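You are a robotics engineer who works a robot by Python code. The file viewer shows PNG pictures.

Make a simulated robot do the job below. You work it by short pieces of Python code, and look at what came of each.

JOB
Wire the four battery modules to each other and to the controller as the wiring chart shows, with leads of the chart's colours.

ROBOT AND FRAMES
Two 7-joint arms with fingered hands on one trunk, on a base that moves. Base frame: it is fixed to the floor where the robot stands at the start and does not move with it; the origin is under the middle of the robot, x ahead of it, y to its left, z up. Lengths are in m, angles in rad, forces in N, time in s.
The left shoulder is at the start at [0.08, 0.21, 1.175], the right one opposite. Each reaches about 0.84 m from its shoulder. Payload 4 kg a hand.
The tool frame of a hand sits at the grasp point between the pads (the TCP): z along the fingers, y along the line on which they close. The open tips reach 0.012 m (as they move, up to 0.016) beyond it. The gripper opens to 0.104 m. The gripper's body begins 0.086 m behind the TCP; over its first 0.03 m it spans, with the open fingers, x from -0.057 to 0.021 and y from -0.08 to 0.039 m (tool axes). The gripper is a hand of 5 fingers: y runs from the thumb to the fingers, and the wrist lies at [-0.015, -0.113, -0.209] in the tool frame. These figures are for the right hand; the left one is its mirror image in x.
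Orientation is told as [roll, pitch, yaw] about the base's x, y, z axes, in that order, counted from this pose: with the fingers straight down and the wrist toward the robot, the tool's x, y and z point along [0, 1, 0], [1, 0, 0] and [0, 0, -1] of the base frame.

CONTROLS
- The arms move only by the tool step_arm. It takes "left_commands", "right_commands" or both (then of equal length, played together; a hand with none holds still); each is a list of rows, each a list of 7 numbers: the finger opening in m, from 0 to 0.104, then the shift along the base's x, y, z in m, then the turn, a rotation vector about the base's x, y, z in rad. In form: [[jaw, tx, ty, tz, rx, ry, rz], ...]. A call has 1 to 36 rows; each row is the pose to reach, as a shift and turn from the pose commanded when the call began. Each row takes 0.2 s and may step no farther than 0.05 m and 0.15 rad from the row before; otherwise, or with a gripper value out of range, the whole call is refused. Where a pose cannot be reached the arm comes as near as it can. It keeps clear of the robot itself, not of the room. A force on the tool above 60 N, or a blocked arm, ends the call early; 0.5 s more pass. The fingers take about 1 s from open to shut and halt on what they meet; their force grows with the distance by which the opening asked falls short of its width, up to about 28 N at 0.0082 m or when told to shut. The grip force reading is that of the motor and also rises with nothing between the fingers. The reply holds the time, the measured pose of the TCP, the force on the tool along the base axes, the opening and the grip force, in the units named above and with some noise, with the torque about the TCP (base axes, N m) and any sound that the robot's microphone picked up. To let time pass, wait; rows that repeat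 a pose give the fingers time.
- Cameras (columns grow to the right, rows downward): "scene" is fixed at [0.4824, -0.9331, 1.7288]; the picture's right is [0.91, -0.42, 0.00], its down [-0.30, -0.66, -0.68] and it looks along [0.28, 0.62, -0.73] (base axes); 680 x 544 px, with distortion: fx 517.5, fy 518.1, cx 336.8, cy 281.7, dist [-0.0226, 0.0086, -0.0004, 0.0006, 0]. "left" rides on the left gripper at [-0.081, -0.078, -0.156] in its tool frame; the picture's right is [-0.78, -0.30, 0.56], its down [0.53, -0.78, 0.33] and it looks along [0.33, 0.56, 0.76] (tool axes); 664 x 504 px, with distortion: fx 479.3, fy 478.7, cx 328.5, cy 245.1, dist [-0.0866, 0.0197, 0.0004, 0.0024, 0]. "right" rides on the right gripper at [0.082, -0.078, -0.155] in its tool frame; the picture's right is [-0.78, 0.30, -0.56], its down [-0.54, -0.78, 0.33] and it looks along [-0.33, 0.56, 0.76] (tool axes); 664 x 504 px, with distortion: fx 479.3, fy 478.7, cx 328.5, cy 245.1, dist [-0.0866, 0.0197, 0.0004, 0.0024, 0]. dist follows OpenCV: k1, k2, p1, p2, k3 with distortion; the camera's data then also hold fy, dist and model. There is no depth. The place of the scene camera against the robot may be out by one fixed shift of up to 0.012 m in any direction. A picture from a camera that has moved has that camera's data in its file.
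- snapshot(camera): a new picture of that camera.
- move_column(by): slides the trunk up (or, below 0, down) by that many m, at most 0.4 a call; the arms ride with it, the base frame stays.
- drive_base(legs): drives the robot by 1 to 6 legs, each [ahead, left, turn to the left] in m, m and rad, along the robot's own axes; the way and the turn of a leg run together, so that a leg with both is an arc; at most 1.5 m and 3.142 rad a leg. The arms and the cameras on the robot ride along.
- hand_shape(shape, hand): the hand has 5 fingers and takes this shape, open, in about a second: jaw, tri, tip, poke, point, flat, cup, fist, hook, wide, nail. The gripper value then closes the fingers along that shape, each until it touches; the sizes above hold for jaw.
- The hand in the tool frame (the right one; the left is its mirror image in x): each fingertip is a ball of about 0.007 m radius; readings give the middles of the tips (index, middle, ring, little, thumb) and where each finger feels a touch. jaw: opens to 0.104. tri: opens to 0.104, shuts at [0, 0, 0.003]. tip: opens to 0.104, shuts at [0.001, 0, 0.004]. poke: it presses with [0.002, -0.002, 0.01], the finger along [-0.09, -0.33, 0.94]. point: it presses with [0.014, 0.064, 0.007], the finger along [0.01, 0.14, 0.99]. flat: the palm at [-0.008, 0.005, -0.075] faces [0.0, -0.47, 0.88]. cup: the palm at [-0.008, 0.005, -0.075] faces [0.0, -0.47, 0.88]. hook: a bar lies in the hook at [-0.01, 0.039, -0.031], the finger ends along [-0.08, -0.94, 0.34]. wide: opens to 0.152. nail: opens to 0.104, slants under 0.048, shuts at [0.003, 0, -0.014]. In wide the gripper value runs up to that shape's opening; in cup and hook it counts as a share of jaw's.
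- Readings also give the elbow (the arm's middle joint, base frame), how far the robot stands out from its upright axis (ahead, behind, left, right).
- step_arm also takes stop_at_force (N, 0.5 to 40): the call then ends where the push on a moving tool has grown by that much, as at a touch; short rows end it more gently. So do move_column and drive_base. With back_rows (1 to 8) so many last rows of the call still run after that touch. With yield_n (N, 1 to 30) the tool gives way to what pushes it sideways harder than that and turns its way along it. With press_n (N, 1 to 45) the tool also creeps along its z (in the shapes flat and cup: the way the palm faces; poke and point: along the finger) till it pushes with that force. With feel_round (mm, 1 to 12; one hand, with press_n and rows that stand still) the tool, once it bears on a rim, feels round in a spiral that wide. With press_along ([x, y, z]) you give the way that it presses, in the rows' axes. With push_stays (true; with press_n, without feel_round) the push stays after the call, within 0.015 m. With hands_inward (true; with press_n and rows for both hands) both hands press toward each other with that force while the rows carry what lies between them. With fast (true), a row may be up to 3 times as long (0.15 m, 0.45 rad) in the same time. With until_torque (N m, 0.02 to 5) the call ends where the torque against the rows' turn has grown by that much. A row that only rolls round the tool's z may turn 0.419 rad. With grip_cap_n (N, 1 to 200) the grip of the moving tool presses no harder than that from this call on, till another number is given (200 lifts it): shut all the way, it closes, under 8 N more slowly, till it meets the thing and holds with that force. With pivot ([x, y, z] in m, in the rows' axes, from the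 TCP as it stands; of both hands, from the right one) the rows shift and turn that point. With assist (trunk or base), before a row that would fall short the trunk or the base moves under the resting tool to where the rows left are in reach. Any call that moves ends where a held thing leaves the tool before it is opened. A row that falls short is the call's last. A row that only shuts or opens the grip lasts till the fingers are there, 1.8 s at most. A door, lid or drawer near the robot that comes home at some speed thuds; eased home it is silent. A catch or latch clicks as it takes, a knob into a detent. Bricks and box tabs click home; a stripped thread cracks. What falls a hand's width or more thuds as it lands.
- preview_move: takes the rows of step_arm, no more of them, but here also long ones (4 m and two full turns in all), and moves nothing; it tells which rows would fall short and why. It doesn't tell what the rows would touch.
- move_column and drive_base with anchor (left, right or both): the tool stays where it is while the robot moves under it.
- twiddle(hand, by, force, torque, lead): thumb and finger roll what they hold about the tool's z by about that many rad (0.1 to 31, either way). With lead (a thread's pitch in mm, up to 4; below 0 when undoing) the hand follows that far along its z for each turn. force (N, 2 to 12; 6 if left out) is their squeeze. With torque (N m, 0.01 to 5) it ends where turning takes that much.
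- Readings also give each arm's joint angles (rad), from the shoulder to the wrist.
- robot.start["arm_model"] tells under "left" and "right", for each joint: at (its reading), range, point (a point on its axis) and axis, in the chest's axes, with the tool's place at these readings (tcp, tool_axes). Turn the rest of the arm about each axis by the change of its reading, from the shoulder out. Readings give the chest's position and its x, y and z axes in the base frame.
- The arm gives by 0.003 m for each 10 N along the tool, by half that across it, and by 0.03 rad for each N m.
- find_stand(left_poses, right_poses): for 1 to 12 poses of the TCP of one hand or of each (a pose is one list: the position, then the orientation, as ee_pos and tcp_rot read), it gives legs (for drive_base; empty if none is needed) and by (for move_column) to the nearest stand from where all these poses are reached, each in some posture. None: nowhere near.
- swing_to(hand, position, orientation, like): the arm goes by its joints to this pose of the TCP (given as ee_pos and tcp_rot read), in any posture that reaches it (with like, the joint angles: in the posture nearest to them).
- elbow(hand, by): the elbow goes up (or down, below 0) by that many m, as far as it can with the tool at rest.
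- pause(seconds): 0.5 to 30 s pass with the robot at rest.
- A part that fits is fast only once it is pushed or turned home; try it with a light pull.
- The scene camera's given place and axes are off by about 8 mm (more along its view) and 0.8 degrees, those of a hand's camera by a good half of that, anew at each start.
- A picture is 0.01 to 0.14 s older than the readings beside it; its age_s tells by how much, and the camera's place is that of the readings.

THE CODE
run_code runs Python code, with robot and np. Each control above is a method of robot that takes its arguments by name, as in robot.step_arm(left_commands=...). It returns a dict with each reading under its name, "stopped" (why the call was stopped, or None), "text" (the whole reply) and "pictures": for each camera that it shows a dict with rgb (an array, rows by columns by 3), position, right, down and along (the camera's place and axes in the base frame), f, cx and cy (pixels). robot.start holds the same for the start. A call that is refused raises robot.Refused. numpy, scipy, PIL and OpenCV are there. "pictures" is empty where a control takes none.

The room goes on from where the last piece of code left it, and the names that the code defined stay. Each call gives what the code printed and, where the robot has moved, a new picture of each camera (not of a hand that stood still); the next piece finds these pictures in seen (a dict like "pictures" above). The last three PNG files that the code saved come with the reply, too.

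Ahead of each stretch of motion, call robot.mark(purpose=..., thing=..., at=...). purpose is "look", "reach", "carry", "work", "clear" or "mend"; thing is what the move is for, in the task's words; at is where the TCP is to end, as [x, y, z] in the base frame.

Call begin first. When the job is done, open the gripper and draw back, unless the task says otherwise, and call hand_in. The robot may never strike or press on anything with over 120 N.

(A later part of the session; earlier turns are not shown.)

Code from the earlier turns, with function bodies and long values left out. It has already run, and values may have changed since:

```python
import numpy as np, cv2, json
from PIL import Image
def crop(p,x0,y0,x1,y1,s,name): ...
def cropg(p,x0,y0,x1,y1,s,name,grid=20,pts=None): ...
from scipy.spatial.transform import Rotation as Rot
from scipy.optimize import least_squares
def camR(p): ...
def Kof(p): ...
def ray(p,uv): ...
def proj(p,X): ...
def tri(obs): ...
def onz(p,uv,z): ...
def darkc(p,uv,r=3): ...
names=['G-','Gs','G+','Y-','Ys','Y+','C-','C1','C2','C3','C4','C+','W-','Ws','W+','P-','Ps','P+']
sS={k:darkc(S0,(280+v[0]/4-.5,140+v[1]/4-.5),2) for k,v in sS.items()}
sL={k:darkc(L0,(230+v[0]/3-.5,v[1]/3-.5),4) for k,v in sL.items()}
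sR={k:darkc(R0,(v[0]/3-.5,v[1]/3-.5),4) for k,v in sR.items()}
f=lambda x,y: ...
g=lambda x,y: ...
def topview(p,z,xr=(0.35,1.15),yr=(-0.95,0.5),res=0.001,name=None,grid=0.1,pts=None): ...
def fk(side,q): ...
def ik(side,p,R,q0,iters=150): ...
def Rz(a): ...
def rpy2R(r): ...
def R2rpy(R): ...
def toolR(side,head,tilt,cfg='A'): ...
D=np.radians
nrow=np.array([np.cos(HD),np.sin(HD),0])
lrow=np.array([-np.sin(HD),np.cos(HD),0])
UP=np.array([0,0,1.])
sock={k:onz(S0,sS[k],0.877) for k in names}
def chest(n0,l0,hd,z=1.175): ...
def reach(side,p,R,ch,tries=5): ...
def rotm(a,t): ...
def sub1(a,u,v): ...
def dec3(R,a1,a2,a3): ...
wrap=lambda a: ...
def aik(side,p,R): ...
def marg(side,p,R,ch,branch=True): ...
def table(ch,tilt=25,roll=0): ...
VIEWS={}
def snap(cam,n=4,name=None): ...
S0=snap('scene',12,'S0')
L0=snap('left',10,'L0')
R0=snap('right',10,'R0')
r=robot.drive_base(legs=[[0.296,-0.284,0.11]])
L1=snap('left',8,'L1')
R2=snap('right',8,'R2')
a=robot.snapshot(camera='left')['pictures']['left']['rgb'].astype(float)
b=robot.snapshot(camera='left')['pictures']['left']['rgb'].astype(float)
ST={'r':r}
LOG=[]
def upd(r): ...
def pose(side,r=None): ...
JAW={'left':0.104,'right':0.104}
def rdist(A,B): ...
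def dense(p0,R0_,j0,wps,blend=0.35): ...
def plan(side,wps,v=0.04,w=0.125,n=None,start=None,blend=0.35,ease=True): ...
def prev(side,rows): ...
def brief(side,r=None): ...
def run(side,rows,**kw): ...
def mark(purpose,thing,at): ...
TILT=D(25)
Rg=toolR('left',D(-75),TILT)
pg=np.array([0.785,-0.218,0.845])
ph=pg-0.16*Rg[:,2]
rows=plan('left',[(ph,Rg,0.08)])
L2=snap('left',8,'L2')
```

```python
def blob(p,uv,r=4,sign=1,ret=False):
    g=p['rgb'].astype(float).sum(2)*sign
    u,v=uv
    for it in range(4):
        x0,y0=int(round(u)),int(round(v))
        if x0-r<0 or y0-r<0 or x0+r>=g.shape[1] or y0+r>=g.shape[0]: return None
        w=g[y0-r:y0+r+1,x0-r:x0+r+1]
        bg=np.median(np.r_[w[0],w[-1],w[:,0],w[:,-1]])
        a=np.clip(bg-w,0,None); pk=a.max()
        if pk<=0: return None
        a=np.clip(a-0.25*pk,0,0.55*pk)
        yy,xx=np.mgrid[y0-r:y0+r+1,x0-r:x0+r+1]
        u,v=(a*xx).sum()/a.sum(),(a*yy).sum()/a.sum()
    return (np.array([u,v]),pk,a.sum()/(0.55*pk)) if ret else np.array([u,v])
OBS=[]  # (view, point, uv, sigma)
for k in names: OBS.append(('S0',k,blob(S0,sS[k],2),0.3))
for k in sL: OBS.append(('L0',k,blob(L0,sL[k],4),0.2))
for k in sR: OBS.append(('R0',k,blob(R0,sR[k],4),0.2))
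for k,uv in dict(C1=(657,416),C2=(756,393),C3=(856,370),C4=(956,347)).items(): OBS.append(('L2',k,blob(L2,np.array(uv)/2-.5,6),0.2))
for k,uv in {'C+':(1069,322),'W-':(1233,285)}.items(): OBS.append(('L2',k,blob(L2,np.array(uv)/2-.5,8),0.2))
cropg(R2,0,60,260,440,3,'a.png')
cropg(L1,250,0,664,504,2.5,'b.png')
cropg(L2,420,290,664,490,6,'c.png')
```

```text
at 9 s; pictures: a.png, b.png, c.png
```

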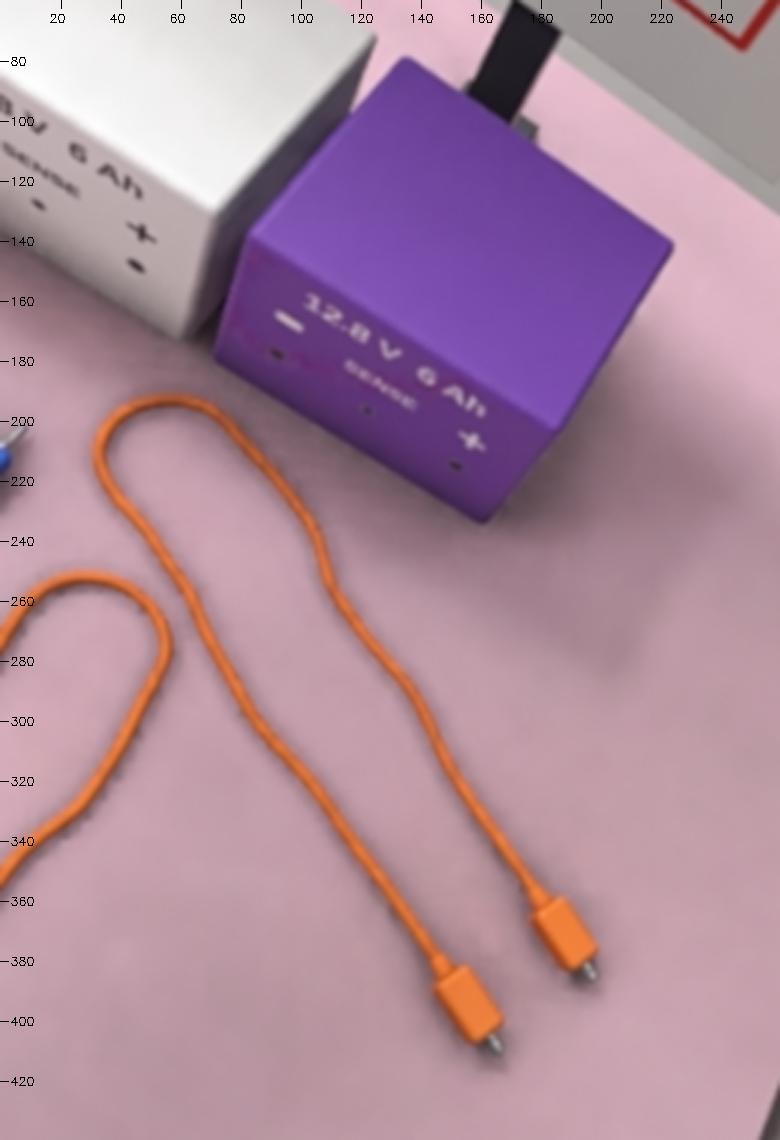

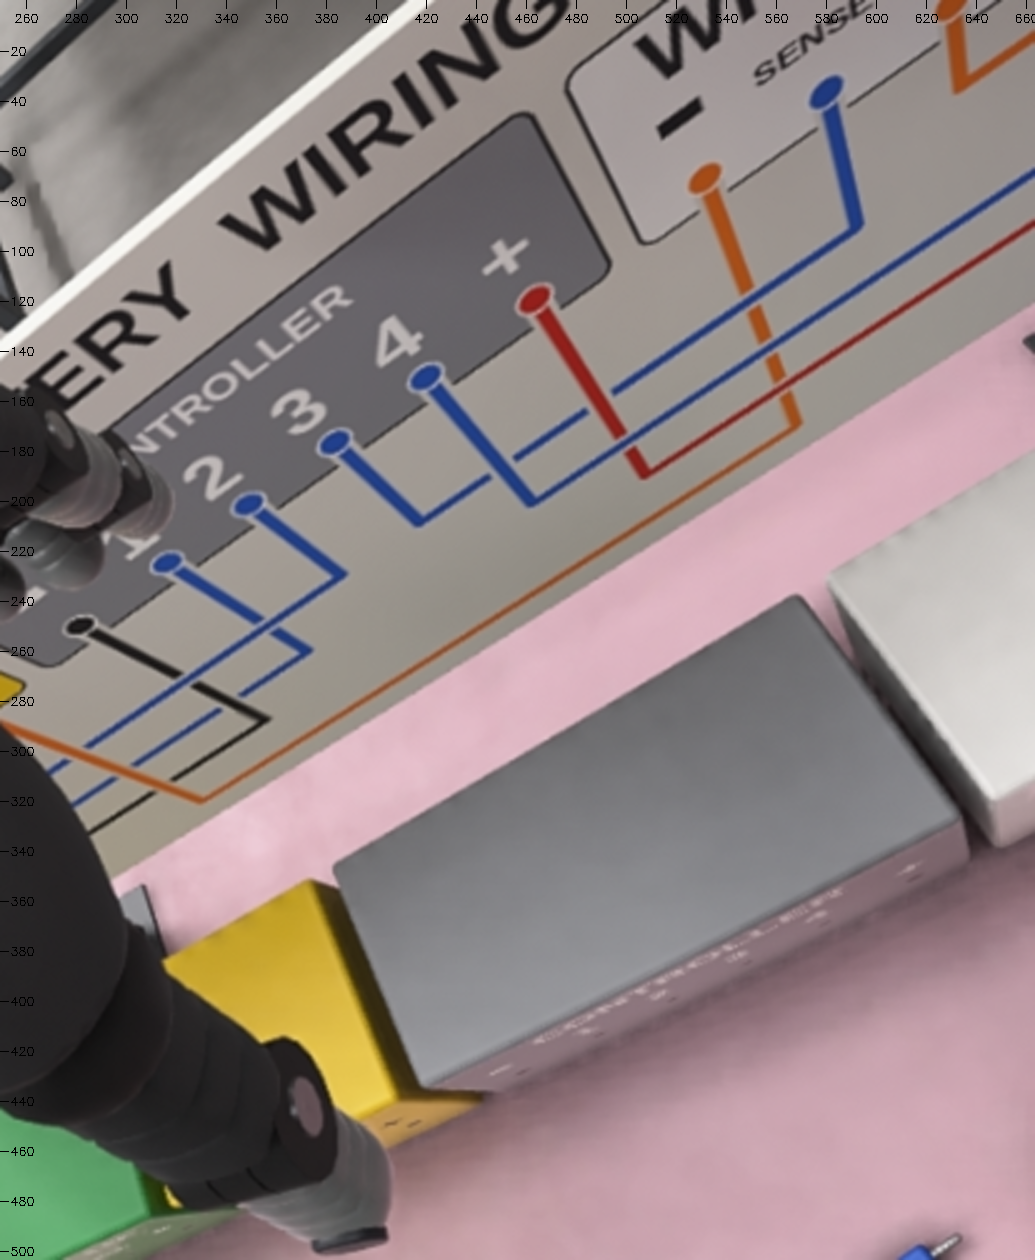

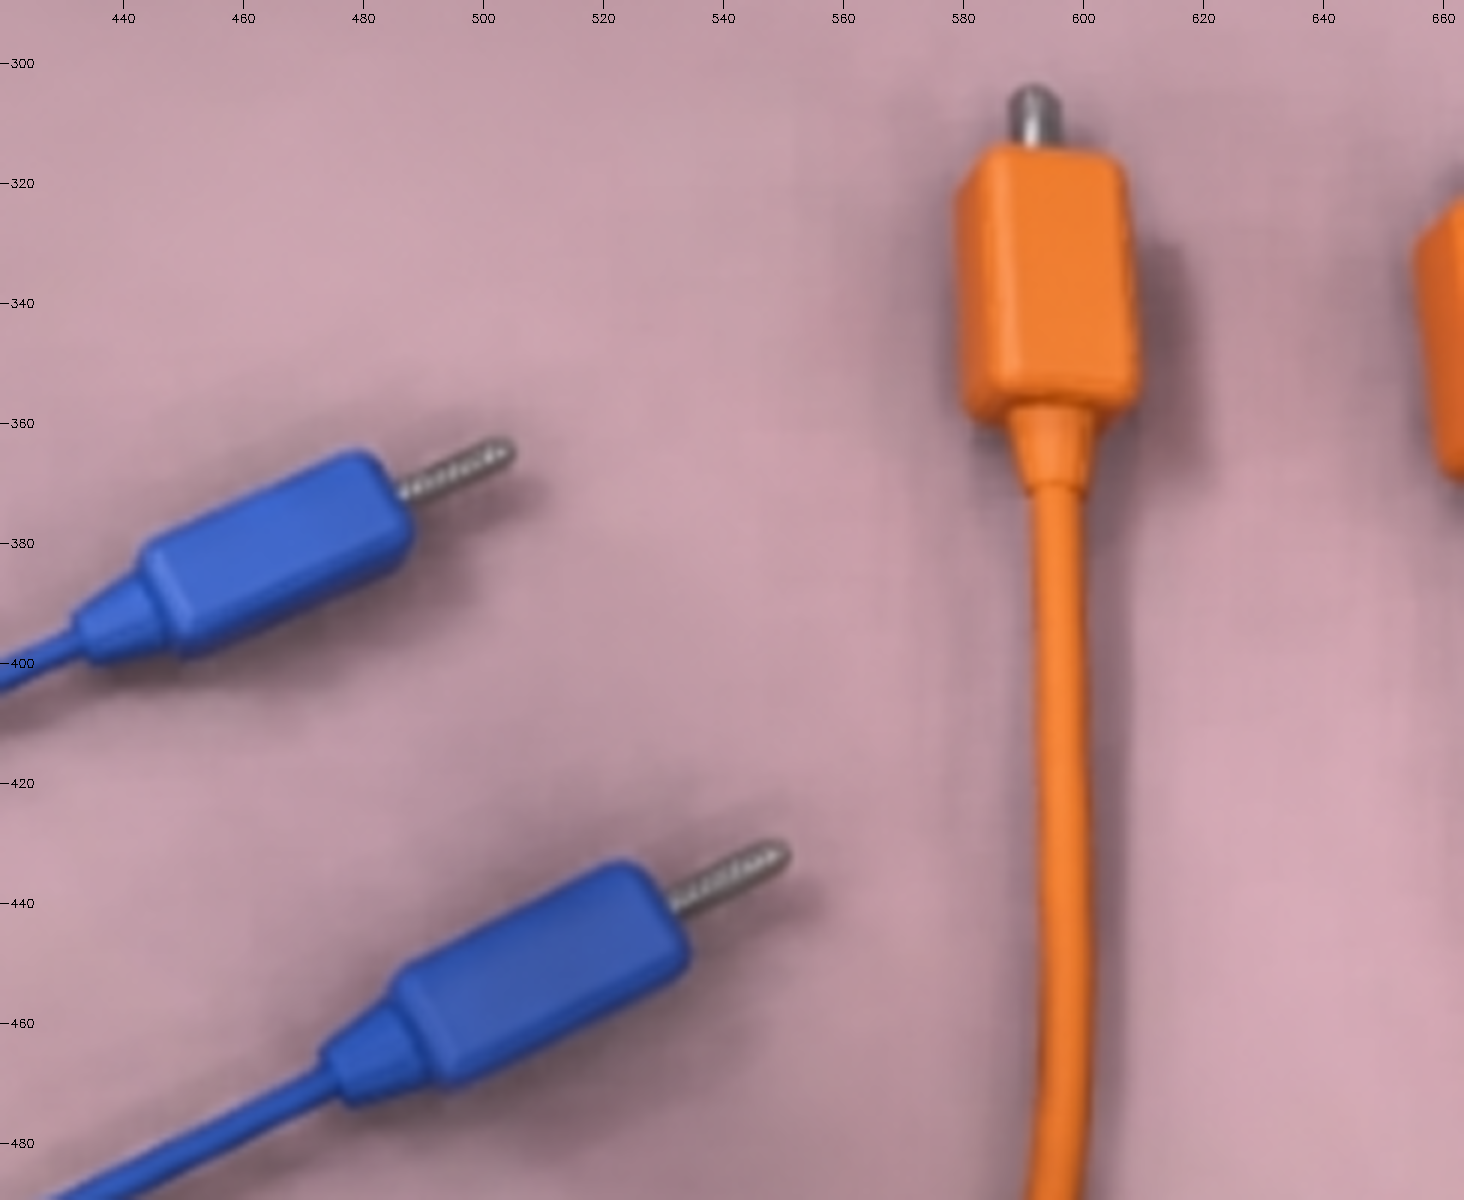

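```python
def cp(x0,y0,s): return lambda x,y:np.array([x0+x/s-.5,y0+y/s-.5])
f=cp(0,60,3)
for k,uv in {'Ws':(39,205),'W+':(135,265),'P-':(277,354),'Ps':(367,410),'P+':(456,466)}.items(): OBS.append(('R2',k,blob(R2,f(*uv),5),0.25))
f=cp(250,0,2.5)
for k,uv in {'dW-':(705,178),'dWs':(826,93),'dC+':(535,299),'dC4':(426,378),'dC3':(335,443),'dC2':(249,505)}.items(): OBS.append(('L1',k,f(*uv),0.5))
f=cp(280,140,4)
for k,uv in {'dC2':(637,15),'dC3':(683,48),'dC4':(731,85),'dC+':(787,125),'dW-':(874,188),'dWs':(936,233)}.items(): OBS.append(('S0',k,f(*uv),0.5))
OBS+=[('L2','tB1',cp(420,290,6)(502,453),0.4),('L0','tB1',cp(230,0,3)(1247,346),0.5),('L1','tB1',cp(250,0,2.5)(956,1239),0.6),('R0','tB1',cp(0,0,3)(457,114),0.7),('S0','tB1',cp(280,140,4)(218,669),0.7),
 ('L2','tB2',cp(420,290,6)(775,855),0.4),('R0','tB2',cp(0,0,3)(440,194),0.7),('S0','tB2',cp(280,140,4)(160,715),0.7),
 ('L1','Y+',cp(250,0,2.5)(414,1123),0.6),('L1','C-',cp(250,0,2.5)(522,1072),0.6)]
CAL={c:np.zeros(6) for c in ('scene','left','right')}; VN={}
def corr(p,c=None,vn=None):
    c=CAL[p['cam']] if c is None else c
    R=camR(p); q=dict(p); q['position']=np.array(p['position'])+R@c[:3]; R=R@Rot.from_rotvec(c[3:]).as_matrix()
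    if vn is not None: q['position']=q['position']+vn[:3]; R=Rot.from_rotvec(vn[3:]).as_matrix()@R
    q['right'],q['down'],q['along']=R.T; return q
def pj(p,X):
    Xc=(np.atleast_2d(X)-p['position'])@np.array([p['right'],p['down'],p['along']]).T
    x=Xc[:,0]/Xc[:,2];y=Xc[:,1]/Xc[:,2];r2=x*x+y*y;k1,k2,p1,p2,k3=p['dist'];rad=1+k1*r2+k2*r2*r2
    return np.c_[p['f']*(x*rad+2*p1*x*y+p2*(r2+2*x*x))+p['cx'],p['fy']*(y*rad+p1*(r2+2*y*y)+2*p2*x*y)+p['cy']]
PT={}
EXTRA=[]
def BA(verbose=True,sv=(0.0003,0.0007)):
    pts=sorted({o[1] for o in OBS if sum(1 for q in OBS if q[1]==o[1])>1 or o[1] in names}); vs=sorted({o[0] for o in OBS if VIEWS[o[0]]['cam']!='scene'})
    for k in pts:
        if k not in PT:
            ob=[(corr(VIEWS[o[0]]),o[2]) for o in OBS if o[1]==k]
            PT[k]=tri(ob)[0] if len(ob)>1 else sock[k]
    cams=['scene','left','right']
    x0=np.r_[np.concatenate([CAL[c] for c in cams]),np.concatenate([VN.get(v,np.zeros(6)) for v in vs]),np.concatenate([PT[k] for k in pts])]
    byv={}
    for o in OBS:
        if o[1] in pts: byv.setdefault(o[0],[]).append(o)
    def unpack(x):
        return {c:x[6*i:6*i+6] for i,c in enumerate(cams)},{v:x[18+6*i:24+6*i] for i,v in enumerate(vs)},dict(zip(pts,x[18+6*len(vs):].reshape(-1,3)))
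    def res(x,show=False):
        C,V,P=unpack(x);out=[]
        for v,os_ in byv.items():
            p=corr(VIEWS[v],C[VIEWS[v]['cam']],V.get(v)); e=pj(p,np.array([P[o[1]] for o in os_]))-np.array([o[2] for o in os_])
            if show: print(v,'rms %.2f'%np.sqrt((e**2).mean()),[(o[1],np.round(ee,1).tolist()) for o,ee in zip(os_,e) if np.abs(ee).max()>2.5*o[3]],np.round(V.get(v,np.zeros(6))*1000,1))
            out.append((e/np.array([o[3] for o in os_])[:,None]).ravel())
        out.append(C['scene']/np.r_[[0.009]*3,[0.009]*3])
        for c in cams[1:]: out.append(C[c]/np.r_[[0.003]*3,[0.005]*3])
        for v in vs: out.append(V[v]/np.r_[[sv[0]]*3,[sv[1]]*3])
        S=np.array([P[k] for k in names]); out.append((S[:,2]-S[:,2].mean())/0.0001)
        A=np.c_[np.ones(18),S[:,1]]; out.append((S[:,0]-A@np.linalg.lstsq(A,S[:,0],rcond=None)[0])/0.0003)
        for fn in EXTRA: out.append(np.atleast_1d(fn(C,V,P)))
        return np.concatenate(out)
    s=least_squares(res,x0,x_scale=0.001,loss='soft_l1',f_scale=2.5,max_nfev=40)
    C,V,P=unpack(s.x); CAL.update(C);VN.update(V);PT.update(P)
    sd=np.sqrt(np.diag(np.linalg.pinv(s.jac.T@s.jac)));Cs,Vs,Ps=unpack(sd)
    if verbose:
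        res(s.x,True)
        for c in cams: print(c,np.round(C[c]*1000,1),'+-',np.round(Cs[c]*1000,1))
    return Ps
Ps=BA()
for k in PT: print(k,PT[k],np.round(Ps[k]*1000,1),round(PT[k]@nrow,4),round(PT[k]@lrow,4))
```

```text
S0 rms 0.22 [] [0. 0. 0. 0. 0. 0.]
L0 rms 0.19 [] [-0.   0.3 -0.   0.8  0.1  0.6]
R0 rms 0.37 [] [ 0.1 -0.2  0.   0.  -0.1 -1. ]
L2 rms 0.17 [] [-0.  -0.   0.   0.  -0.1 -0.4]
R2 rms 2.97 [('Ps', [6.0, -7.2])] [-0.1  0.1 -0.  -0.   0.2  1.2]
L1 rms 0.17 [] [ 0.1 -0.2 -0.1 -0.8 -0.2 -0. ]
scene [-5.4 -0.3  5.5  8.1 -2.6  0.2] +- [5.2 4.4 2.6 3.  4.3 3.6]
left [ 0.7  3.9  3.  -8.2  3.6 -4.2] +- [1.6 2.  2.1 2.1 2.5 1.6]
right [ 7.   0.4 -1.4  0.7 -3.3 -3.4] +- [2.3 2.3 2.3 3.  2.4 2.2]
C+ [ 0.9147 -0.2907  0.8906] [2.2 1.4 1.7] 0.8773 -0.3893
C- [ 0.8923 -0.1023  0.8906] [2.2 1.4 1.7] 0.8757 -0.1996
C1 [ 0.8971 -0.1429  0.8906] [2.1 1.4 1.7] 0.876 -0.2404
C2 [ 0.9014 -0.1786  0.8906] [2.1 1.4 1.7] 0.8763 -0.2765
C3 [ 0.9056 -0.2143  0.8906] [2.1 1.4 1.7] 0.8766 -0.3124
C4 [ 0.9099 -0.2501  0.8906] [2.2 1.4 1.7] 0.877 -0.3484
G+ [0.8686 0.0961 0.8906] [2.2 1.5 1.7] 0.8739 0.0002
G- [0.8592 0.1758 0.8906] [2.3 1.6 1.7] 0.8733 0.0805
Gs [0.8637 0.1359 0.8906] [2.3 1.6 1.7] 0.8734 0.0403
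P+ [ 0.9475 -0.5686  0.8906] [2.3 1.5 1.7] 0.8793 -0.6691
P- [ 0.9386 -0.4892  0.8906] [2.2 1.5 1.7] 0.8793 -0.5893
Ps [ 0.9422 -0.5287  0.8906] [2.3 1.5 1.7] 0.8785 -0.6289
W+ [ 0.9317 -0.4298  0.8906] [2.2 1.4 1.7] 0.8789 -0.5294
W- [ 0.9217 -0.3503  0.8906] [2.2 1.4 1.7] 0.8777 -0.4493
Ws [ 0.9268 -0.39    0.8906] [2.2 1.4 1.7] 0.8784 -0.4893
Y+ [ 0.8852 -0.0427  0.8906] [2.2 1.4 1.7] 0.8752 -0.1396
Y- [0.8758 0.0367 0.8906] [2.2 1.5 1.7] 0.8746 -0.0596
Ys [ 0.8805 -0.003   0.8906] [2.2 1.4 1.7] 0.8749 -0.0996
dC+ [ 1.0713 -0.2728  1.1513] [2.5 1.5 2.8] 1.0349 -0.3888
dC2 [ 1.0565 -0.1614  1.153 ] [2.9 2.1 3.4] 1.0324 -0.2764
dC3 [ 1.0611 -0.1968  1.1525] [2.8 1.8 3.1] 1.0331 -0.312
dC4 [ 1.0668 -0.232   1.1505] [2.6 1.6 3. ] 1.0349 -0.3477
dW- [ 1.0783 -0.332   1.1514] [2.4 1.4 2.5] 1.0353 -0.4484
dWs [ 1.0829 -0.3717  1.1511] [2.4 1.4 2.4] 1.0356 -0.4882
tB1 [ 0.7827 -0.2434  0.8569] [2.2 1.4 1.9] 0.7512 -0.3278
tB2 [ 0.7404 -0.2607  0.8576] [2.2 1.5 2.2] 0.7073 -0.3404
at 9 s; pictures: none, as the robot has not moved
```

```python
OBS=[o for o in OBS if not(o[0]=='R2' and o[1]=='Ps')]
Ps=BA(False)
from scipy.ndimage import map_coordinates, gaussian_filter
def cv(name): return corr(VIEWS[name],None,VN.get(name))
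def fib(n):
    i=np.arange(n)+.5;z=1-2*i/n;a=np.pi*(1+5**.5)*i;return np.c_[np.sqrt(1-z*z)*np.cos(a),np.sqrt(1-z*z)*np.sin(a),z]
SPH=fib(120); CIRC=np.c_[np.zeros(24),np.cos(np.linspace(0,2*np.pi,24,endpoint=False)),np.sin(np.linspace(0,2*np.pi,24,endpoint=False))]
DIM={'blue':dict(L=0.028,W=0.012,H=0.012,r=0.002,pl=0.014,pr=0.00175,bl=0.009,b0=0.004,b1=0.0026),
     'orange':dict(L=0.028,W=0.016,H=0.014,r=0.002,pl=0.011,pr=0.00275,bl=0.009,b0=0.005,b1=0.003)}
DIM['red']=DIM['black']=DIM['orange']
def parts(d):
    h=np.array([d['L'],d['W'],d['H']])/2-d['r']
    body=SPH*d['r']+np.sign(SPH)*h
    pin=np.vstack([CIRC*d['pr']+[d['L']/2,0,0],SPH[SPH[:,0]>-0.1]*d['pr']+[d['L']/2+d['pl']-d['pr'],0,0]])
    boot=np.vstack([CIRC*d['b0']+[-d['L']/2,0,0],CIRC*d['b1']+[-d['L']/2-d['bl'],0,0]])
    return body,pin,boot
def hull(uv):
    i=cv2.convexHull(uv.astype(np.float32),returnPoints=False)[:,0]; return i
def chroma(p,col):
    im=p['rgb'].astype(np.float32);r,g,b=im[...,0],im[...,1],im[...,2];s=r+g+b+30
    if col=='blue': return (b-r)/s*3
    if col=='orange': return (r-b)/s*3
    if col=='red': return (r-g)/s*3
    return -np.log(s)
def contour(p,c,R,d,step=2.0):
    out=[];hs=[]
    for X in parts(d):
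        uv=pj(p,X@R.T+c); hs.append((X,uv,hull(uv)))
    for k,(X,uv,hi) in enumerate(hs):
        cen=uv.mean(0); acc=0
        for a,b in zip(hi,np.roll(hi,-1)):
            e=uv[b]-uv[a];l=np.linalg.norm(e)
            if l<1e-6: continue
            n=np.array([e[1],-e[0]])/l
            if n@(uv[a]-cen)<0:n=-n
            t=acc
            while t<l:
                q=uv[a]+e*t/l
                ins=any(cv2.pointPolygonTest(hs[j][1][hs[j][2]].astype(np.float32),(float(q[0]),float(q[1])),True)>-1.5 for j in range(3) if j!=k)
                if k==2 and X[a,0]<-d['L']/2-1e-4 and X[b,0]<-d['L']/2-1e-4: ins=True
                if not ins: out.append((k,a,b,t/l,q,n))
                t+=step
            acc=t-l
    return out
def drawplug(p,c,R,d,name=None,s=6,half=55,extra=None,found=None):
    u=pj(p,c+R[:,0]*0.005)[0];x0=max(0,int(u[0]-half));y0=max(0,int(u[1]-half*0.75))
    im=cropg(p,x0,y0,x0+2*half,y0+1.5*half,s,None,pts=extra)
    for k,a,b,t,q,n in contour(p,c,R,d,1.5): cv2.circle(im,(int((q[0]-x0+.5)*s),int((q[1]-y0+.5)*s)),1,(0,255,0),-1)
    if found is not None:
        for q in found: cv2.circle(im,(int((q[0]-x0+.5)*s),int((q[1]-y0+.5)*s)),1,(255,255,255),-1)
    if name: Image.fromarray(im).save(name)
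    return im
def edges(p,c,R,d,col,rng_=4,mask=None,usepin=True):
    ch=chroma(p,col); im=p['rgb'].astype(np.float32); lum=np.log(im.sum(2)+30)
    ts=np.arange(-rng_-1,rng_+1.01,0.25); out=[]
    for k,a,b,t,q,n in contour(p,c,R,d):
        if mask is not None and mask(q): continue
        if k==1 and not usepin: continue
        xy=q[None]+ts[:,None]*n[None]
        if xy.min()<1 or xy[:,0].max()>im.shape[1]-2 or xy[:,1].max()>im.shape[0]-2: continue
        v=map_coordinates(ch if k!=1 else -lum,[xy[:,1],xy[:,0]],order=1)
        g=-(v[8:]-v[:-8]); tt=ts[4:-4]; i=(g*np.exp(-(tt/(1.5*rng_))**2)).argmax()
        if g[i]<(0.12 if k!=1 else 0.08) or i in (0,len(g)-1): continue
        w=np.clip(g-0.6*g[i],0,None)*(np.abs(tt-tt[i])<1.6); o=(w*tt).sum()/w.sum()
        out.append((k,a,b,t,q+o*n,n))
    return out
def fitplug(views,x0,model,col,prior=None,sched=(6,4,2.5,2),masks=None,usepin=True):
    x=np.array(x0,float)
    for rg in sched:
        c,R,d=model(x); E=[edges(p,c,R,d,col,rg,masks[i] if masks else None,usepin) for i,p in enumerate(views)]
        def res(x):
            c,R,d=model(x);Pp=parts(d);out=[]
            for p,es in zip(views,E):
                if not es: continue
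                X=np.array([Pp[k][a]*(1-t)+Pp[k][b]*t for k,a,b,t,q,n in es])
                out.append(((pj(p,X@R.T+c)-np.array([e[4] for e in es]))*np.array([e[5] for e in es])).sum(1)/0.5)
            if prior: out.append(prior(x))
            return np.concatenate(out)
        s=least_squares(res,x,x_scale=0.001,loss='cauchy',f_scale=1.5,max_nfev=25);x=s.x
    return x,E,np.median(np.abs(s.fun))*0.5
def Rh(h,pitch=0,roll=0): return Rot.from_euler('ZYX',[h,pitch,roll]).as_matrix()
keys=['L','W','H','pl','pr','b0','b1','bl']
ims=[]
for nm,col,x0,vs in [('B1','blue',[0.7765,-0.218,0.857,D(-76)],['L2','L0','R0']),('B2','blue',[0.734,-0.235,0.857,D(-76)],['L2','R0']),('O1a','orange',list(onz(cv('L2'),(594,338),0.858))+[D(-12)],['L2','R0','S0'])]:
    d0=np.array([DIM[col][k] for k in keys])
    model=lambda x:(x[:3],Rh(x[3]),dict(DIM[col],**dict(zip(keys,x[4:]))))
    x,E,e=fitplug([cv(v) for v in vs],np.r_[x0,d0],model,col,lambda x:np.r_[(x[4:]-d0)/0.002,(x[2]-0.857)/0.002])
    print(nm,x[:3],np.degrees(x[3]),dict(zip(keys,np.round(x[4:]*1000,1))),e)
    ims.append(drawplug(cv('L2'),*model(x),s=4,found=[q[4] for q in E[0]]))
Image.fromarray(np.hstack(ims)).save('a.png')
p,R=pose('left');tips=np.array(ST['r']['left_fingertips'])@R.T+p
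cropg(L2,250,190,420,480,3,'b.png',pts=pj(cv('L2'),tips))
print(479/np.linalg.norm(tips-L2['position'],axis=1)*0.007)
```

```text
B1 [ 0.7749 -0.2192  0.856 ] -71.66010597625288 {'L': np.float64(26.5), 'W': np.float64(11.2), 'H': np.float64(9.3), 'pl': np.float64(14.5), 'pr': np.float64(1.9), 'b0': np.float64(4.7), 'b1': np.float64(2.5), 'bl': np.float64(9.0)} 0.18642653104437917
B2 [ 0.7317 -0.2367  0.8562] -69.68855063368531 {'L': np.float64(26.6), 'W': np.float64(11.5), 'H': np.float64(8.9), 'pl': np.float64(14.4), 'pr': np.float64(1.9), 'b0': np.float64(4.7), 'b1': np.float64(2.4), 'bl': np.float64(9.4)} 0.13051328353991584
O1a [ 0.7937 -0.3023  0.8582] -14.142222719892716 {'L': np.float64(26.7), 'W': np.float64(14.4), 'H': np.float64(14.0), 'pl': np.float64(10.2), 'pr': np.float64(2.6), 'b0': np.float64(5.0), 'b1': np.float64(2.8), 'bl': np.float64(9.0)} 0.2228641947998478
[15.42   21.022  20.6743 20.3193 18.5835]
at 9 s; pictures: a.png, b.png
```

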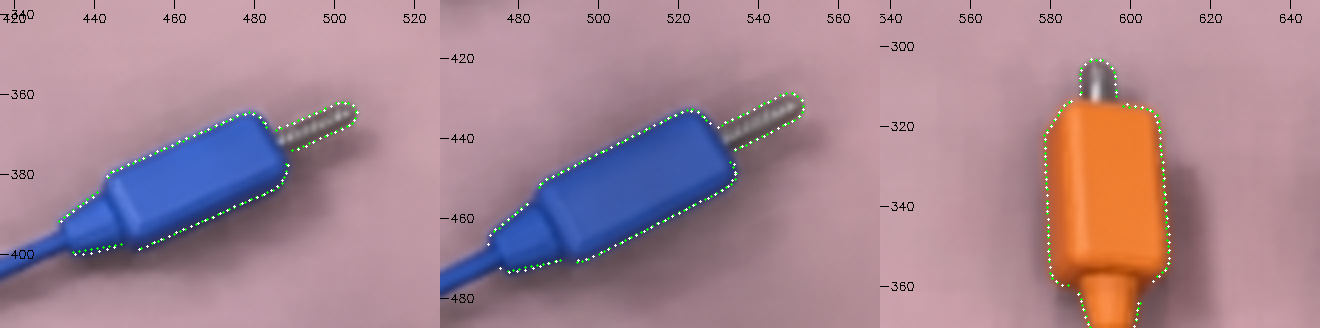

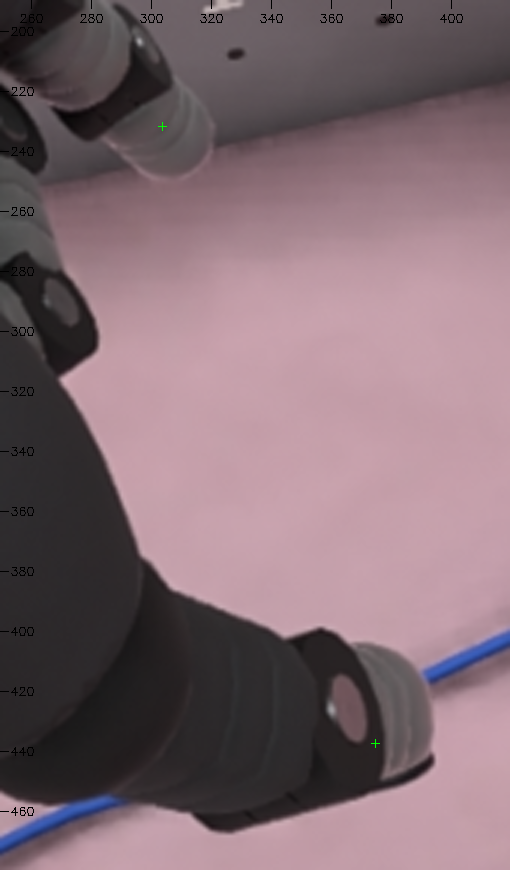

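```python
DIM['blue'].update(L=0.0263,W=0.0105,H=0.0102,pl=0.0143,pr=0.0018,b0=0.0046,b1=0.0024,bl=0.009)
DIM['orange'].update(L=0.0264,W=0.0142,H=0.0142,pl=0.0102,pr=0.0027,b0=0.005,b1=0.0028,bl=0.009)
ZT=0.851
def grasp_pose(side,c,h,tilt=TILT,back=0.0015,dz=0.0073):
    R=toolR(side,h,tilt); b=np.array([c[0],c[1],ZT+dz])-back*np.array([np.cos(h),np.sin(h),0])
    return b-0.004*R[:,2],R
cB=np.array([0.7749,-0.2192]);hB=D(-71.7)
pg,Rg=grasp_pose('left',cB,hB)
mark('reach','blue lead plug',pg)
rows=plan('left',[(pg-0.04*Rg[:,2]+0.01*UP,Rg,0.034),(pg+0.012*UP,Rg,0.03)],v=0.03)
run('left',rows);print(pg,R2rpy(Rg))
L3=snap('left',6,'L3')
p,R=pose('left');tips=np.array(ST['r']['left_fingertips'])[[0,4]]@R.T+p
drawplug(cv('L3'),np.r_[cB,0.856],Rh(hB),DIM['blue'],'a.png',s=5,half=90,extra=pj(cv('L3'),tips));
```

```text
left t 11.7 stop None pos [ 0.7718 -0.2121  0.8744] rpy [-0.432, 0.002, 0.318] F [0.9, 0.5, -0.2] T [0.0, 0.02, 0.0] w 0.0287 gf 0.0
   q [0.819, 0.438, -1.637, 1.761, -0.01, -1.093, 1.333] elbow [0.4277, 0.0652, 1.0022] tips [0.0, 0.0218, 0.0042] [0.0, -0.0233, 0.0031] chest z 1.2707
   >> ["left joints allow a turn about the tool's z of: [6.283, -2.094]"]
[ 0.7739 -0.2162  0.8619] [-0.4363  0.      0.3194]
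at 12 s; pictures: scene, left, a.png
```

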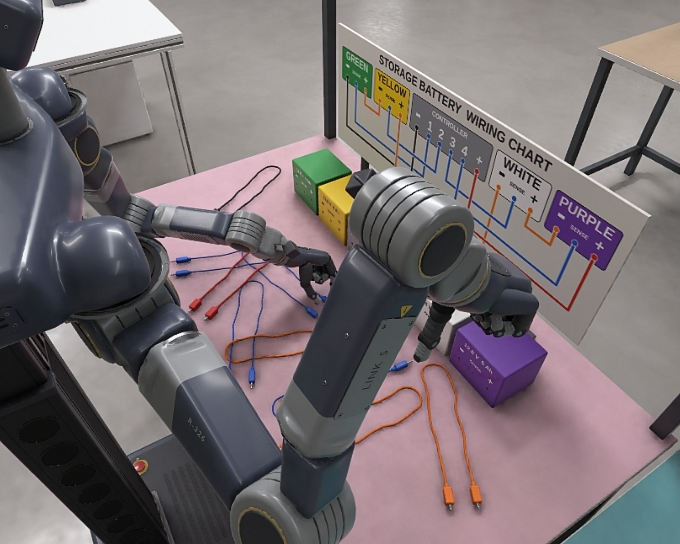

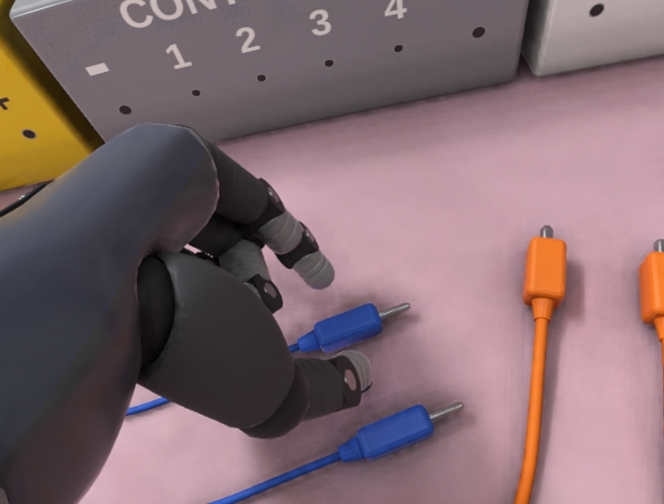

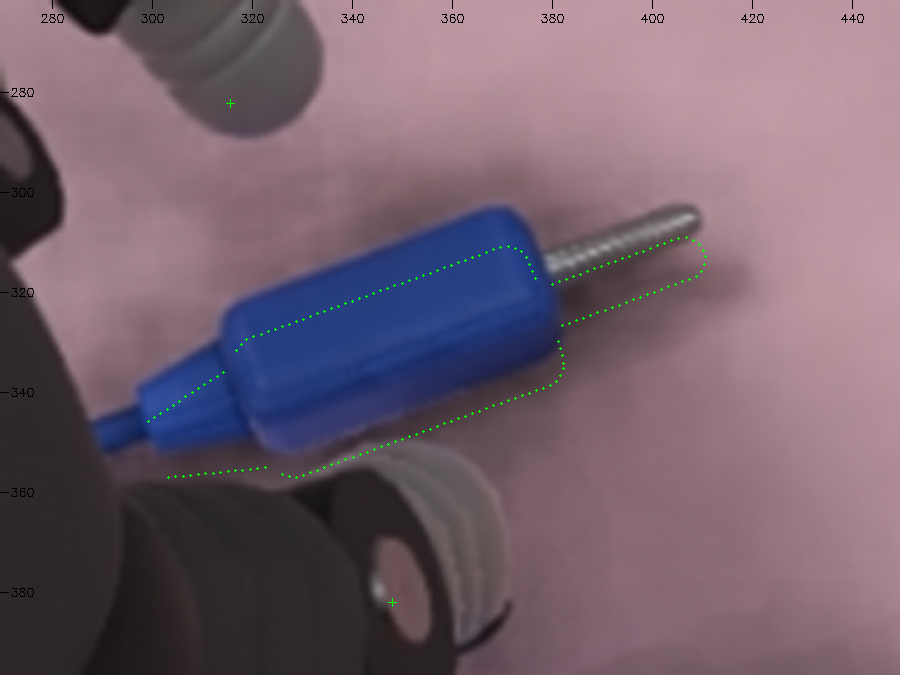

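```python
def rel(view,r,side):
    p,R=pose(side,r); return R.T@(view['position']-p), np.degrees(Rot.from_matrix(R.T@camR(view)).as_rotvec())
print(rel(L0,robot.start,'left'));print(rel(L1,r,'left'));print(rel(L2,LOG[-2],'left'));print(rel(L3,LOG[-1],'left'))
print(seen['left']['position'],L3['position'],seen['left']['age_s'],L3['age_s'])
def fkbase(side,r):
    x,Rx,_,_=fk(side,r[side+'_joint angles']);A=np.array(r['chest axes']).T
    return A@x+r['chest position']
for rr in (robot.start,r,LOG[-2],LOG[-1]): print(fkbase('left',rr)-rr['left_ee_pos'],rr['robot x, y, heading'],rr['chest position'],rr['chest axes'][2])
def addsock(vn,keys_,r_=None,show=False):
    p=cv(vn)
    for k in keys_:
        uv=pj(p,PT[k])[0]; dist=np.linalg.norm(PT[k]-p['position']); rad=479/dist*(0.003 if k[1] in '+-' else 0.002)
        rr=int(np.ceil(rad*1.3+2))
        b=blob(p,uv,rr+5)
        if b is not None: b=blob(p,b,rr,ret=True)
        if b is None: print(k,'none');continue
        OBS[:]=[o for o in OBS if not(o[0]==vn and o[1]==k)]
        OBS.append((vn,k,b[0],0.25)); print(k,np.round(b[0],1),'d',np.round(b[0]-uv,1),'pk %d area %d'%(b[1],b[2]))
addsock('L3',['Y+','C-','C1','C2','C3','C4','C+','W-'])
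OBS+=[('L3','tB1',cp(268,259,5)(686,220)*0+np.array([405.6,305.7]),0.5)]
Ps=BA()
for k in ('C2','tB1'): print(k,PT[k],Ps[k])
```

```text
(array([-0.0821, -0.0775, -0.1567]), array([ -38.5476,  -38.5369, -143.675 ]))
(array([-0.081 , -0.0787, -0.1545]), array([ -38.7034,  -38.5547, -143.6519]))
(array([-0.0805, -0.0778, -0.1557]), array([ -38.6844,  -38.571 , -143.6928]))
(array([-0.083 , -0.0761, -0.1564]), array([ -38.6886,  -38.3987, -143.8535]))
[ 0.703  -0.2452  1.0513] [ 0.703  -0.2452  1.0513] 0.083 0.083
[-0.0032  0.0015  0.002 ] [-0.0014, -0.0021, -0.004] [0.0027, -0.001, 1.1751] [0.0027, -0.0014, 1.0]
[-0.0038  0.0024  0.0004] [0.3092, -0.2669, 0.108] [0.3153, -0.2703, 1.2694] [0.0037, -0.0017, 1.0]
[-0.0017  0.0024  0.0012] [0.3092, -0.2669, 0.108] [0.3132, -0.2691, 1.2688] [0.002, -0.0007, 1.0]
[-0.002   0.0007  0.0031] [0.3092, -0.2669, 0.108] [0.3128, -0.2701, 1.2707] [0.002, -0.0009, 1.0]
Y+ [ 28.7 133.7] d [ 0.4 -3.7] pk 244 area 75
C- [124.9 109.5] d [-0.1 -4. ] pk 195 area 76
C1 [195.7  92.5] d [-0.1 -4.1] pk 197 area 37
C2 [261.   77.6] d [-0.4 -4.2] pk 193 area 41
C3 [328.6  62.8] d [-0.8 -4.3] pk 195 area 43
C4 [398.  48.] d [-1.1 -4.4] pk 195 area 44
C+ [478.2  31.9] d [-1.4 -4.6] pk 186 area 99
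W- none
S0 rms 0.20 [] [0. 0. 0. 0. 0. 0.]
L0 rms 0.26 [] [-0.1  0.3 -0.1  0.6  0.4  1. ]
R0 rms 0.41 [] [ 0.1 -0.1  0.1 -0.1 -0.3 -0.7]
L2 rms 0.13 [] [ 0.7 -0.   0.3 -0.1 -1.5 -0.2]
R2 rms 0.32 [('P+', [0.4, -0.7])] [-0.1  0.1 -0.   0.1  0.4  0.8]
L1 rms 0.20 [] [ 0.  -0.2 -0.  -0.7 -0.2  0.1]
L3 rms 0.19 [] [-0.7  0.  -0.2  0.3  0.7 -0.4]
scene [-5.   1.5  6.9 10.7 -2.2 -3. ] +- [5.2 4.3 2.5 2.9 4.3 3.5]
left [ 0.7  4.6  3.1 -5.8  1.3 -5.7] +- [1.4 1.8 2.  1.9 1.5 1.5]
right [ 5.8 -0.7 -0.9  1.6 -1.7 -2.3] +- [2.2 2.3 2.2 3.  2.4 2.1]
C2 [ 0.9027 -0.1778  0.8913] [0.002  0.0013 0.0016]
tB1 [ 0.7843 -0.2428  0.8577] [0.0021 0.0014 0.0018]
at 12 s; pictures: none, as the robot has not moved
```

```python
for rr in [r]+LOG: print(rr['time'],rr['right_ee_pos'],rr['right_tcp_rot'],rr['left_ee_pos'],rr['left_tcp_rot'],fkbase('right',rr)-rr['right_ee_pos'],rr['chest position'])
print([k for k in robot.snapshot(camera='left').keys()])
print(robot.preview_move(left_commands=[[0.03,0,0,0,0,0,0]])['text'])
p,R=pose('left');print(np.array(ST['r']['left_fingertips'])@R.T+p)
print(R2['position'],snap('right',1)['position'])
```

```text
5.6 [0.7538, -0.6648, 1.2762] [0.003, 0.004, 0.109] [0.8957, -0.2032, 1.3092] [0.004, 0.004, 0.106] [-0.0025  0.0027  0.0015] [0.3153, -0.2703, 1.2694]
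6.5 [0.7523, -0.6634, 1.2772] [0.001, 0.003, 0.109] [0.8943, -0.202, 1.3079] [0.003, 0.001, 0.106] [-0.0035  0.0022  0.0017] [0.3138, -0.2693, 1.2693]
9.2 [0.7528, -0.6635, 1.2769] [0.001, 0.003, 0.109] [0.7668, -0.1556, 0.9907] [-0.438, -0.003, 0.265] [-0.0031  0.0018  0.0016] [0.3132, -0.2691, 1.2688]
11.7 [0.7526, -0.6636, 1.277] [0.001, 0.003, 0.109] [0.7718, -0.2121, 0.8744] [-0.432, 0.002, 0.318] [-0.0033  0.0012  0.0022] [0.3128, -0.2701, 1.2707]
['stopped', 'text', 'taken', 'pictures']
every row is in reach
left fingertips at the last pose, as now bent (base frame): [[0.794, -0.207, 0.871], [0.76, -0.187, 0.914], [0.752, -0.17, 0.915], [0.747, -0.159, 0.916], [0.751, -0.22, 0.872]]
[[ 0.793  -0.207   0.8705]
 [ 0.7595 -0.1863  0.913 ]
 [ 0.7505 -0.1696  0.9146]
 [ 0.7453 -0.1584  0.9157]
 [ 0.7501 -0.2206  0.8716]]
[ 0.6685 -0.593   1.4326] [ 0.6673 -0.5898  1.4334]
at 12 s; pictures: scene
```

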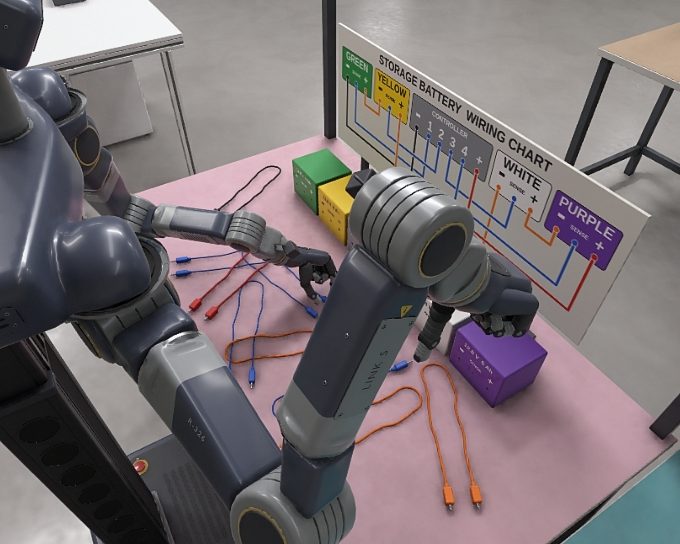

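```python
import re,ast
def cmdpose(side):
    T=np.array(ST['r'][side+'_fingertips']);acc=[]
    for i in range(10):
        o=np.array([1,1,1.])*(i*0.0001-0.00045)
        t=robot.preview_move(**{side+'_commands':[[JAW[side],*o,0,0,0]]})['text']
        l=[x for x in t.split('\n') if x.startswith(side+' fingertips')][0]
        acc.append(np.array(ast.literal_eval(l[l.index('[['):]))-o)
    W=np.mean(acc,0); R=CMD[side][1] if side in CMD else pose(side)[1]
    Rk=Rot.align_vectors(W-W.mean(0),T-T.mean(0))[0].as_matrix()
    return W[[0,4]].mean(0)-R@T[[0,4]].mean(0),R,Rk
CMD={}
pc,Rc,Rk=cmdpose('left');print(pc,R2rpy(Rc),R2rpy(Rk))
def fit_table(vn,col,c0,h0,z=None,name='a.png',sched=(8,5,3,2),masks=None):
    vs=[cv(v) for v in vn]; z=ZT+DIM[col]['H']/2 if z is None else z
    model=lambda x:(np.array([x[0],x[1],x[3]]),Rh(x[2]),DIM[col])
    x,E,e=fitplug(vs,[c0[0],c0[1],h0,z],model,col,lambda x:np.r_[(x[3]-z)/0.0001],sched,masks)
    print('plug',x[[0,1,3]],'head %.1f'%np.degrees(x[2]),'res %.2f n %d'%(e,len(E[0])))
    if name: drawplug(vs[0],*model(x),name,s=4,half=60,found=[q[4] for q in E[0]])
    return x[:2],x[2]
ZT=0.852
c,h=fit_table(['L3'],'blue',cB+[0.003,0.001],hB)
c2,h2=fit_table(['L2'],'blue',cB,hB,name=None)
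```

```text
[ 0.7727 -0.2119  0.875 ] [-0.432  0.002  0.318] [-0.4287 -0.0031  0.312 ]
plug [ 0.7725 -0.2193  0.8665] head -71.3 res 0.57 n 127
plug [ 0.7762 -0.2185  0.8571] head -71.4 res 0.26 n 80
at 12 s; pictures: scene, a.png
```

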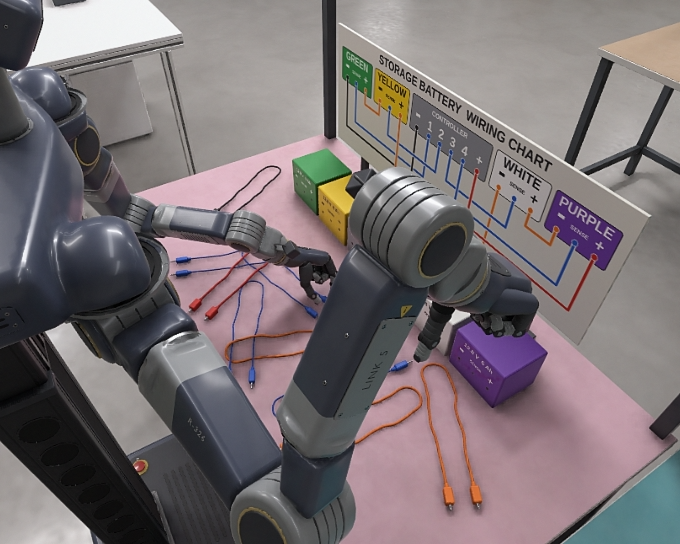

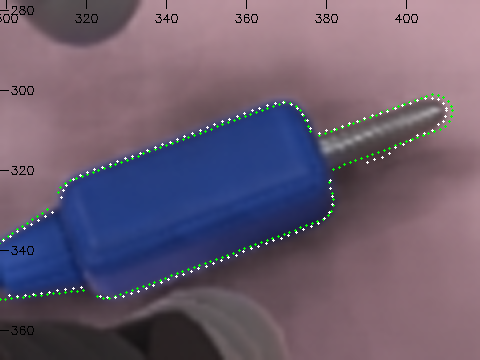

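```python
def chroma(p,col):
    im=p['rgb'].astype(np.float32);r,g,b=im[...,0],im[...,1],im[...,2]
    if col=='blue': return (b-r)/110
    if col=='orange': return (r-b)/130
    if col=='red': return (r-g)/120
    return -(r+g+b)/250
def edges(p,c,R,d,col,rng_=4,mask=None,usepin=True):
    ch=chroma(p,col); im=p['rgb'].astype(np.float32); pinf=(im[...,1]-im[...,0])/60-im.sum(2)/900
    ts=np.arange(-rng_-1,rng_+1.01,0.25); out=[]
    for k,a,b,t,q,n in contour(p,c,R,d):
        if mask is not None and mask(q): continue
        if k==1 and not usepin: continue
        xy=q[None]+ts[:,None]*n[None]
        if xy.min()<1 or xy[:,0].max()>im.shape[1]-2 or xy[:,1].max()>im.shape[0]-2: continue
        v=map_coordinates(ch if k!=1 else pinf,[xy[:,1],xy[:,0]],order=1)
        g=-(v[8:]-v[:-8]); tt=ts[4:-4]; i=(g*np.exp(-(tt/(1.5*rng_))**2)).argmax()
        if g[i]<(0.12 if k!=1 else 0.08) or i in (0,len(g)-1): continue
        w=np.clip(g-0.6*g[i],0,None)*(np.abs(tt-tt[i])<1.6); o=(w*tt).sum()/w.sum()
        out.append((k,a,b,t,q+o*n,n))
    return out
ims=[]
for nm,col,x0,vs in [('B1','blue',[0.7762,-0.2185,0.857,D(-71.4)],['L3','L2']),('B2','blue',[0.733,-0.236,0.857,D(-69.7)],['L3','L2']),('O1a','orange',[0.795,-0.3016,0.859,D(-14)],['L3','L2'])]:
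    d0=np.array([DIM[col][k] for k in keys])
    model=lambda x:(x[:3],Rh(x[3]),dict(DIM[col],**dict(zip(keys,x[4:]))))
    x,E,e=fitplug([cv(v) for v in vs],np.r_[x0,d0],model,col,lambda x:np.r_[(x[4:]-d0)/0.002,(x[2]-0.857)/0.004])
    print(nm,x[:3],np.degrees(x[3]),[(k,float(v)) for k,v in zip(keys,np.round(x[4:]*1000,1))],e)
    ims.append(drawplug(cv('L3'),*model(x),s=3,half=70,found=[q[4] for q in E[0]]))
Image.fromarray(np.hstack(ims)).save('a.png')
def fit_table(vn,col,c0,h0,z=None,name='a.png',sched=(8,5,3,2),masks=None):
    vs=[cv(v) for v in vn]; z=ZT+DIM[col]['H']/2 if z is None else z
    model=lambda x:(np.array([x[0],x[1],z]),Rh(x[2]),DIM[col])
    x,E,e=fitplug(vs,[c0[0],c0[1],h0],model,col,None,sched,masks)
    print('plug',x[:2],'head %.1f'%np.degrees(x[2]),'res %.2f n %d'%(e,len(E[0])))
    if name: drawplug(vs[0],*model(x),name,s=4,half=60,found=[q[4] for q in E[0]])
    return x[:2],x[2]
c,h=fit_table(['L3'],'blue',cB+[0.003,0.001],hB,name=None)
CMD['left']=(pc,Rc)
def plan2(side,wps,**kw): return plan(side,wps,start=CMD[side],**kw)
def run(side,rows,**kw):
    r=upd(robot.step_arm(**{side+'_commands':rows},**kw)); JAW[side]=rows[-1][0]; brief(side)
    p0,R0_=CMD[side]; pi=p0+np.array(rows[-1][1:4]); Ri=Rot.from_rotvec(rows[-1][4:]).as_matrix()@R0_
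    if r['stopped'] or kw.get('press_n') or kw.get('yield_n') or rdist(Ri,pose(side)[1])>0.05:
        CMD[side]=(pi,pose(side)[1]); pc,Rc,Rk=cmdpose(side); CMD[side]=(pc,Rc)
    else: CMD[side]=(pi,Ri)
    print('   cmd',CMD[side][0],'meas-cmd mm',np.round((pose(side)[0]-CMD[side][0])*1000,1))
    return r
pg,Rg=grasp_pose('left',c,h); print(pg)
rows=plan2('left',[(pg+0.004*UP,Rg,0.026),(pg-0.005*UP,Rg,0.026)],v=0.003,ease=False)
print(np.round(rows,4))
```

```text
B1 [ 0.7762 -0.2183  0.8573] -71.33841651818939 [('L', 26.8), ('W', 10.0), ('H', 14.4), ('pl', 14.4), ('pr', 1.8), ('b0', 4.5), ('b1', 2.7), ('bl', 9.1)] 0.16978204901989785
B2 [ 0.7331 -0.236   0.8607] -69.61906005455106 [('L', 26.5), ('W', 11.2), ('H', 7.4), ('pl', 13.9), ('pr', 1.5), ('b0', 4.6), ('b1', 2.6), ('bl', 9.2)] 0.3632783099516378
O1a [ 0.7954 -0.3014  0.8588] -14.098413474247486 [('L', 26.8), ('W', 14.3), ('H', 14.1), ('pl', 10.1), ('pr', 2.6), ('b0', 4.6), ('b1', 2.6), ('bl', 8.9)] 0.1872244158537753
plug [ 0.7764 -0.2186] head -71.1 res 1.04 n 121
[ 0.7754 -0.2156  0.8629]
[[ 0.0289  0.0007 -0.001  -0.0023 -0.001  -0.0009  0.0031]
 [ 0.0278  0.0015 -0.0021 -0.0045 -0.0019 -0.0018  0.0063]
 [ 0.0267  0.0022 -0.003  -0.0068 -0.0028 -0.0027  0.0092]
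 [ 0.0261  0.0026 -0.0035 -0.0093 -0.0034 -0.0032  0.0109]
 [ 0.026   0.0027 -0.0037 -0.0119 -0.0035 -0.0033  0.0113]
 [ 0.026   0.0027 -0.0037 -0.0145 -0.0035 -0.0033  0.0113]
 [ 0.026   0.0027 -0.0037 -0.0171 -0.0035 -0.0033  0.0113]]
at 12 s; pictures: a.png
```

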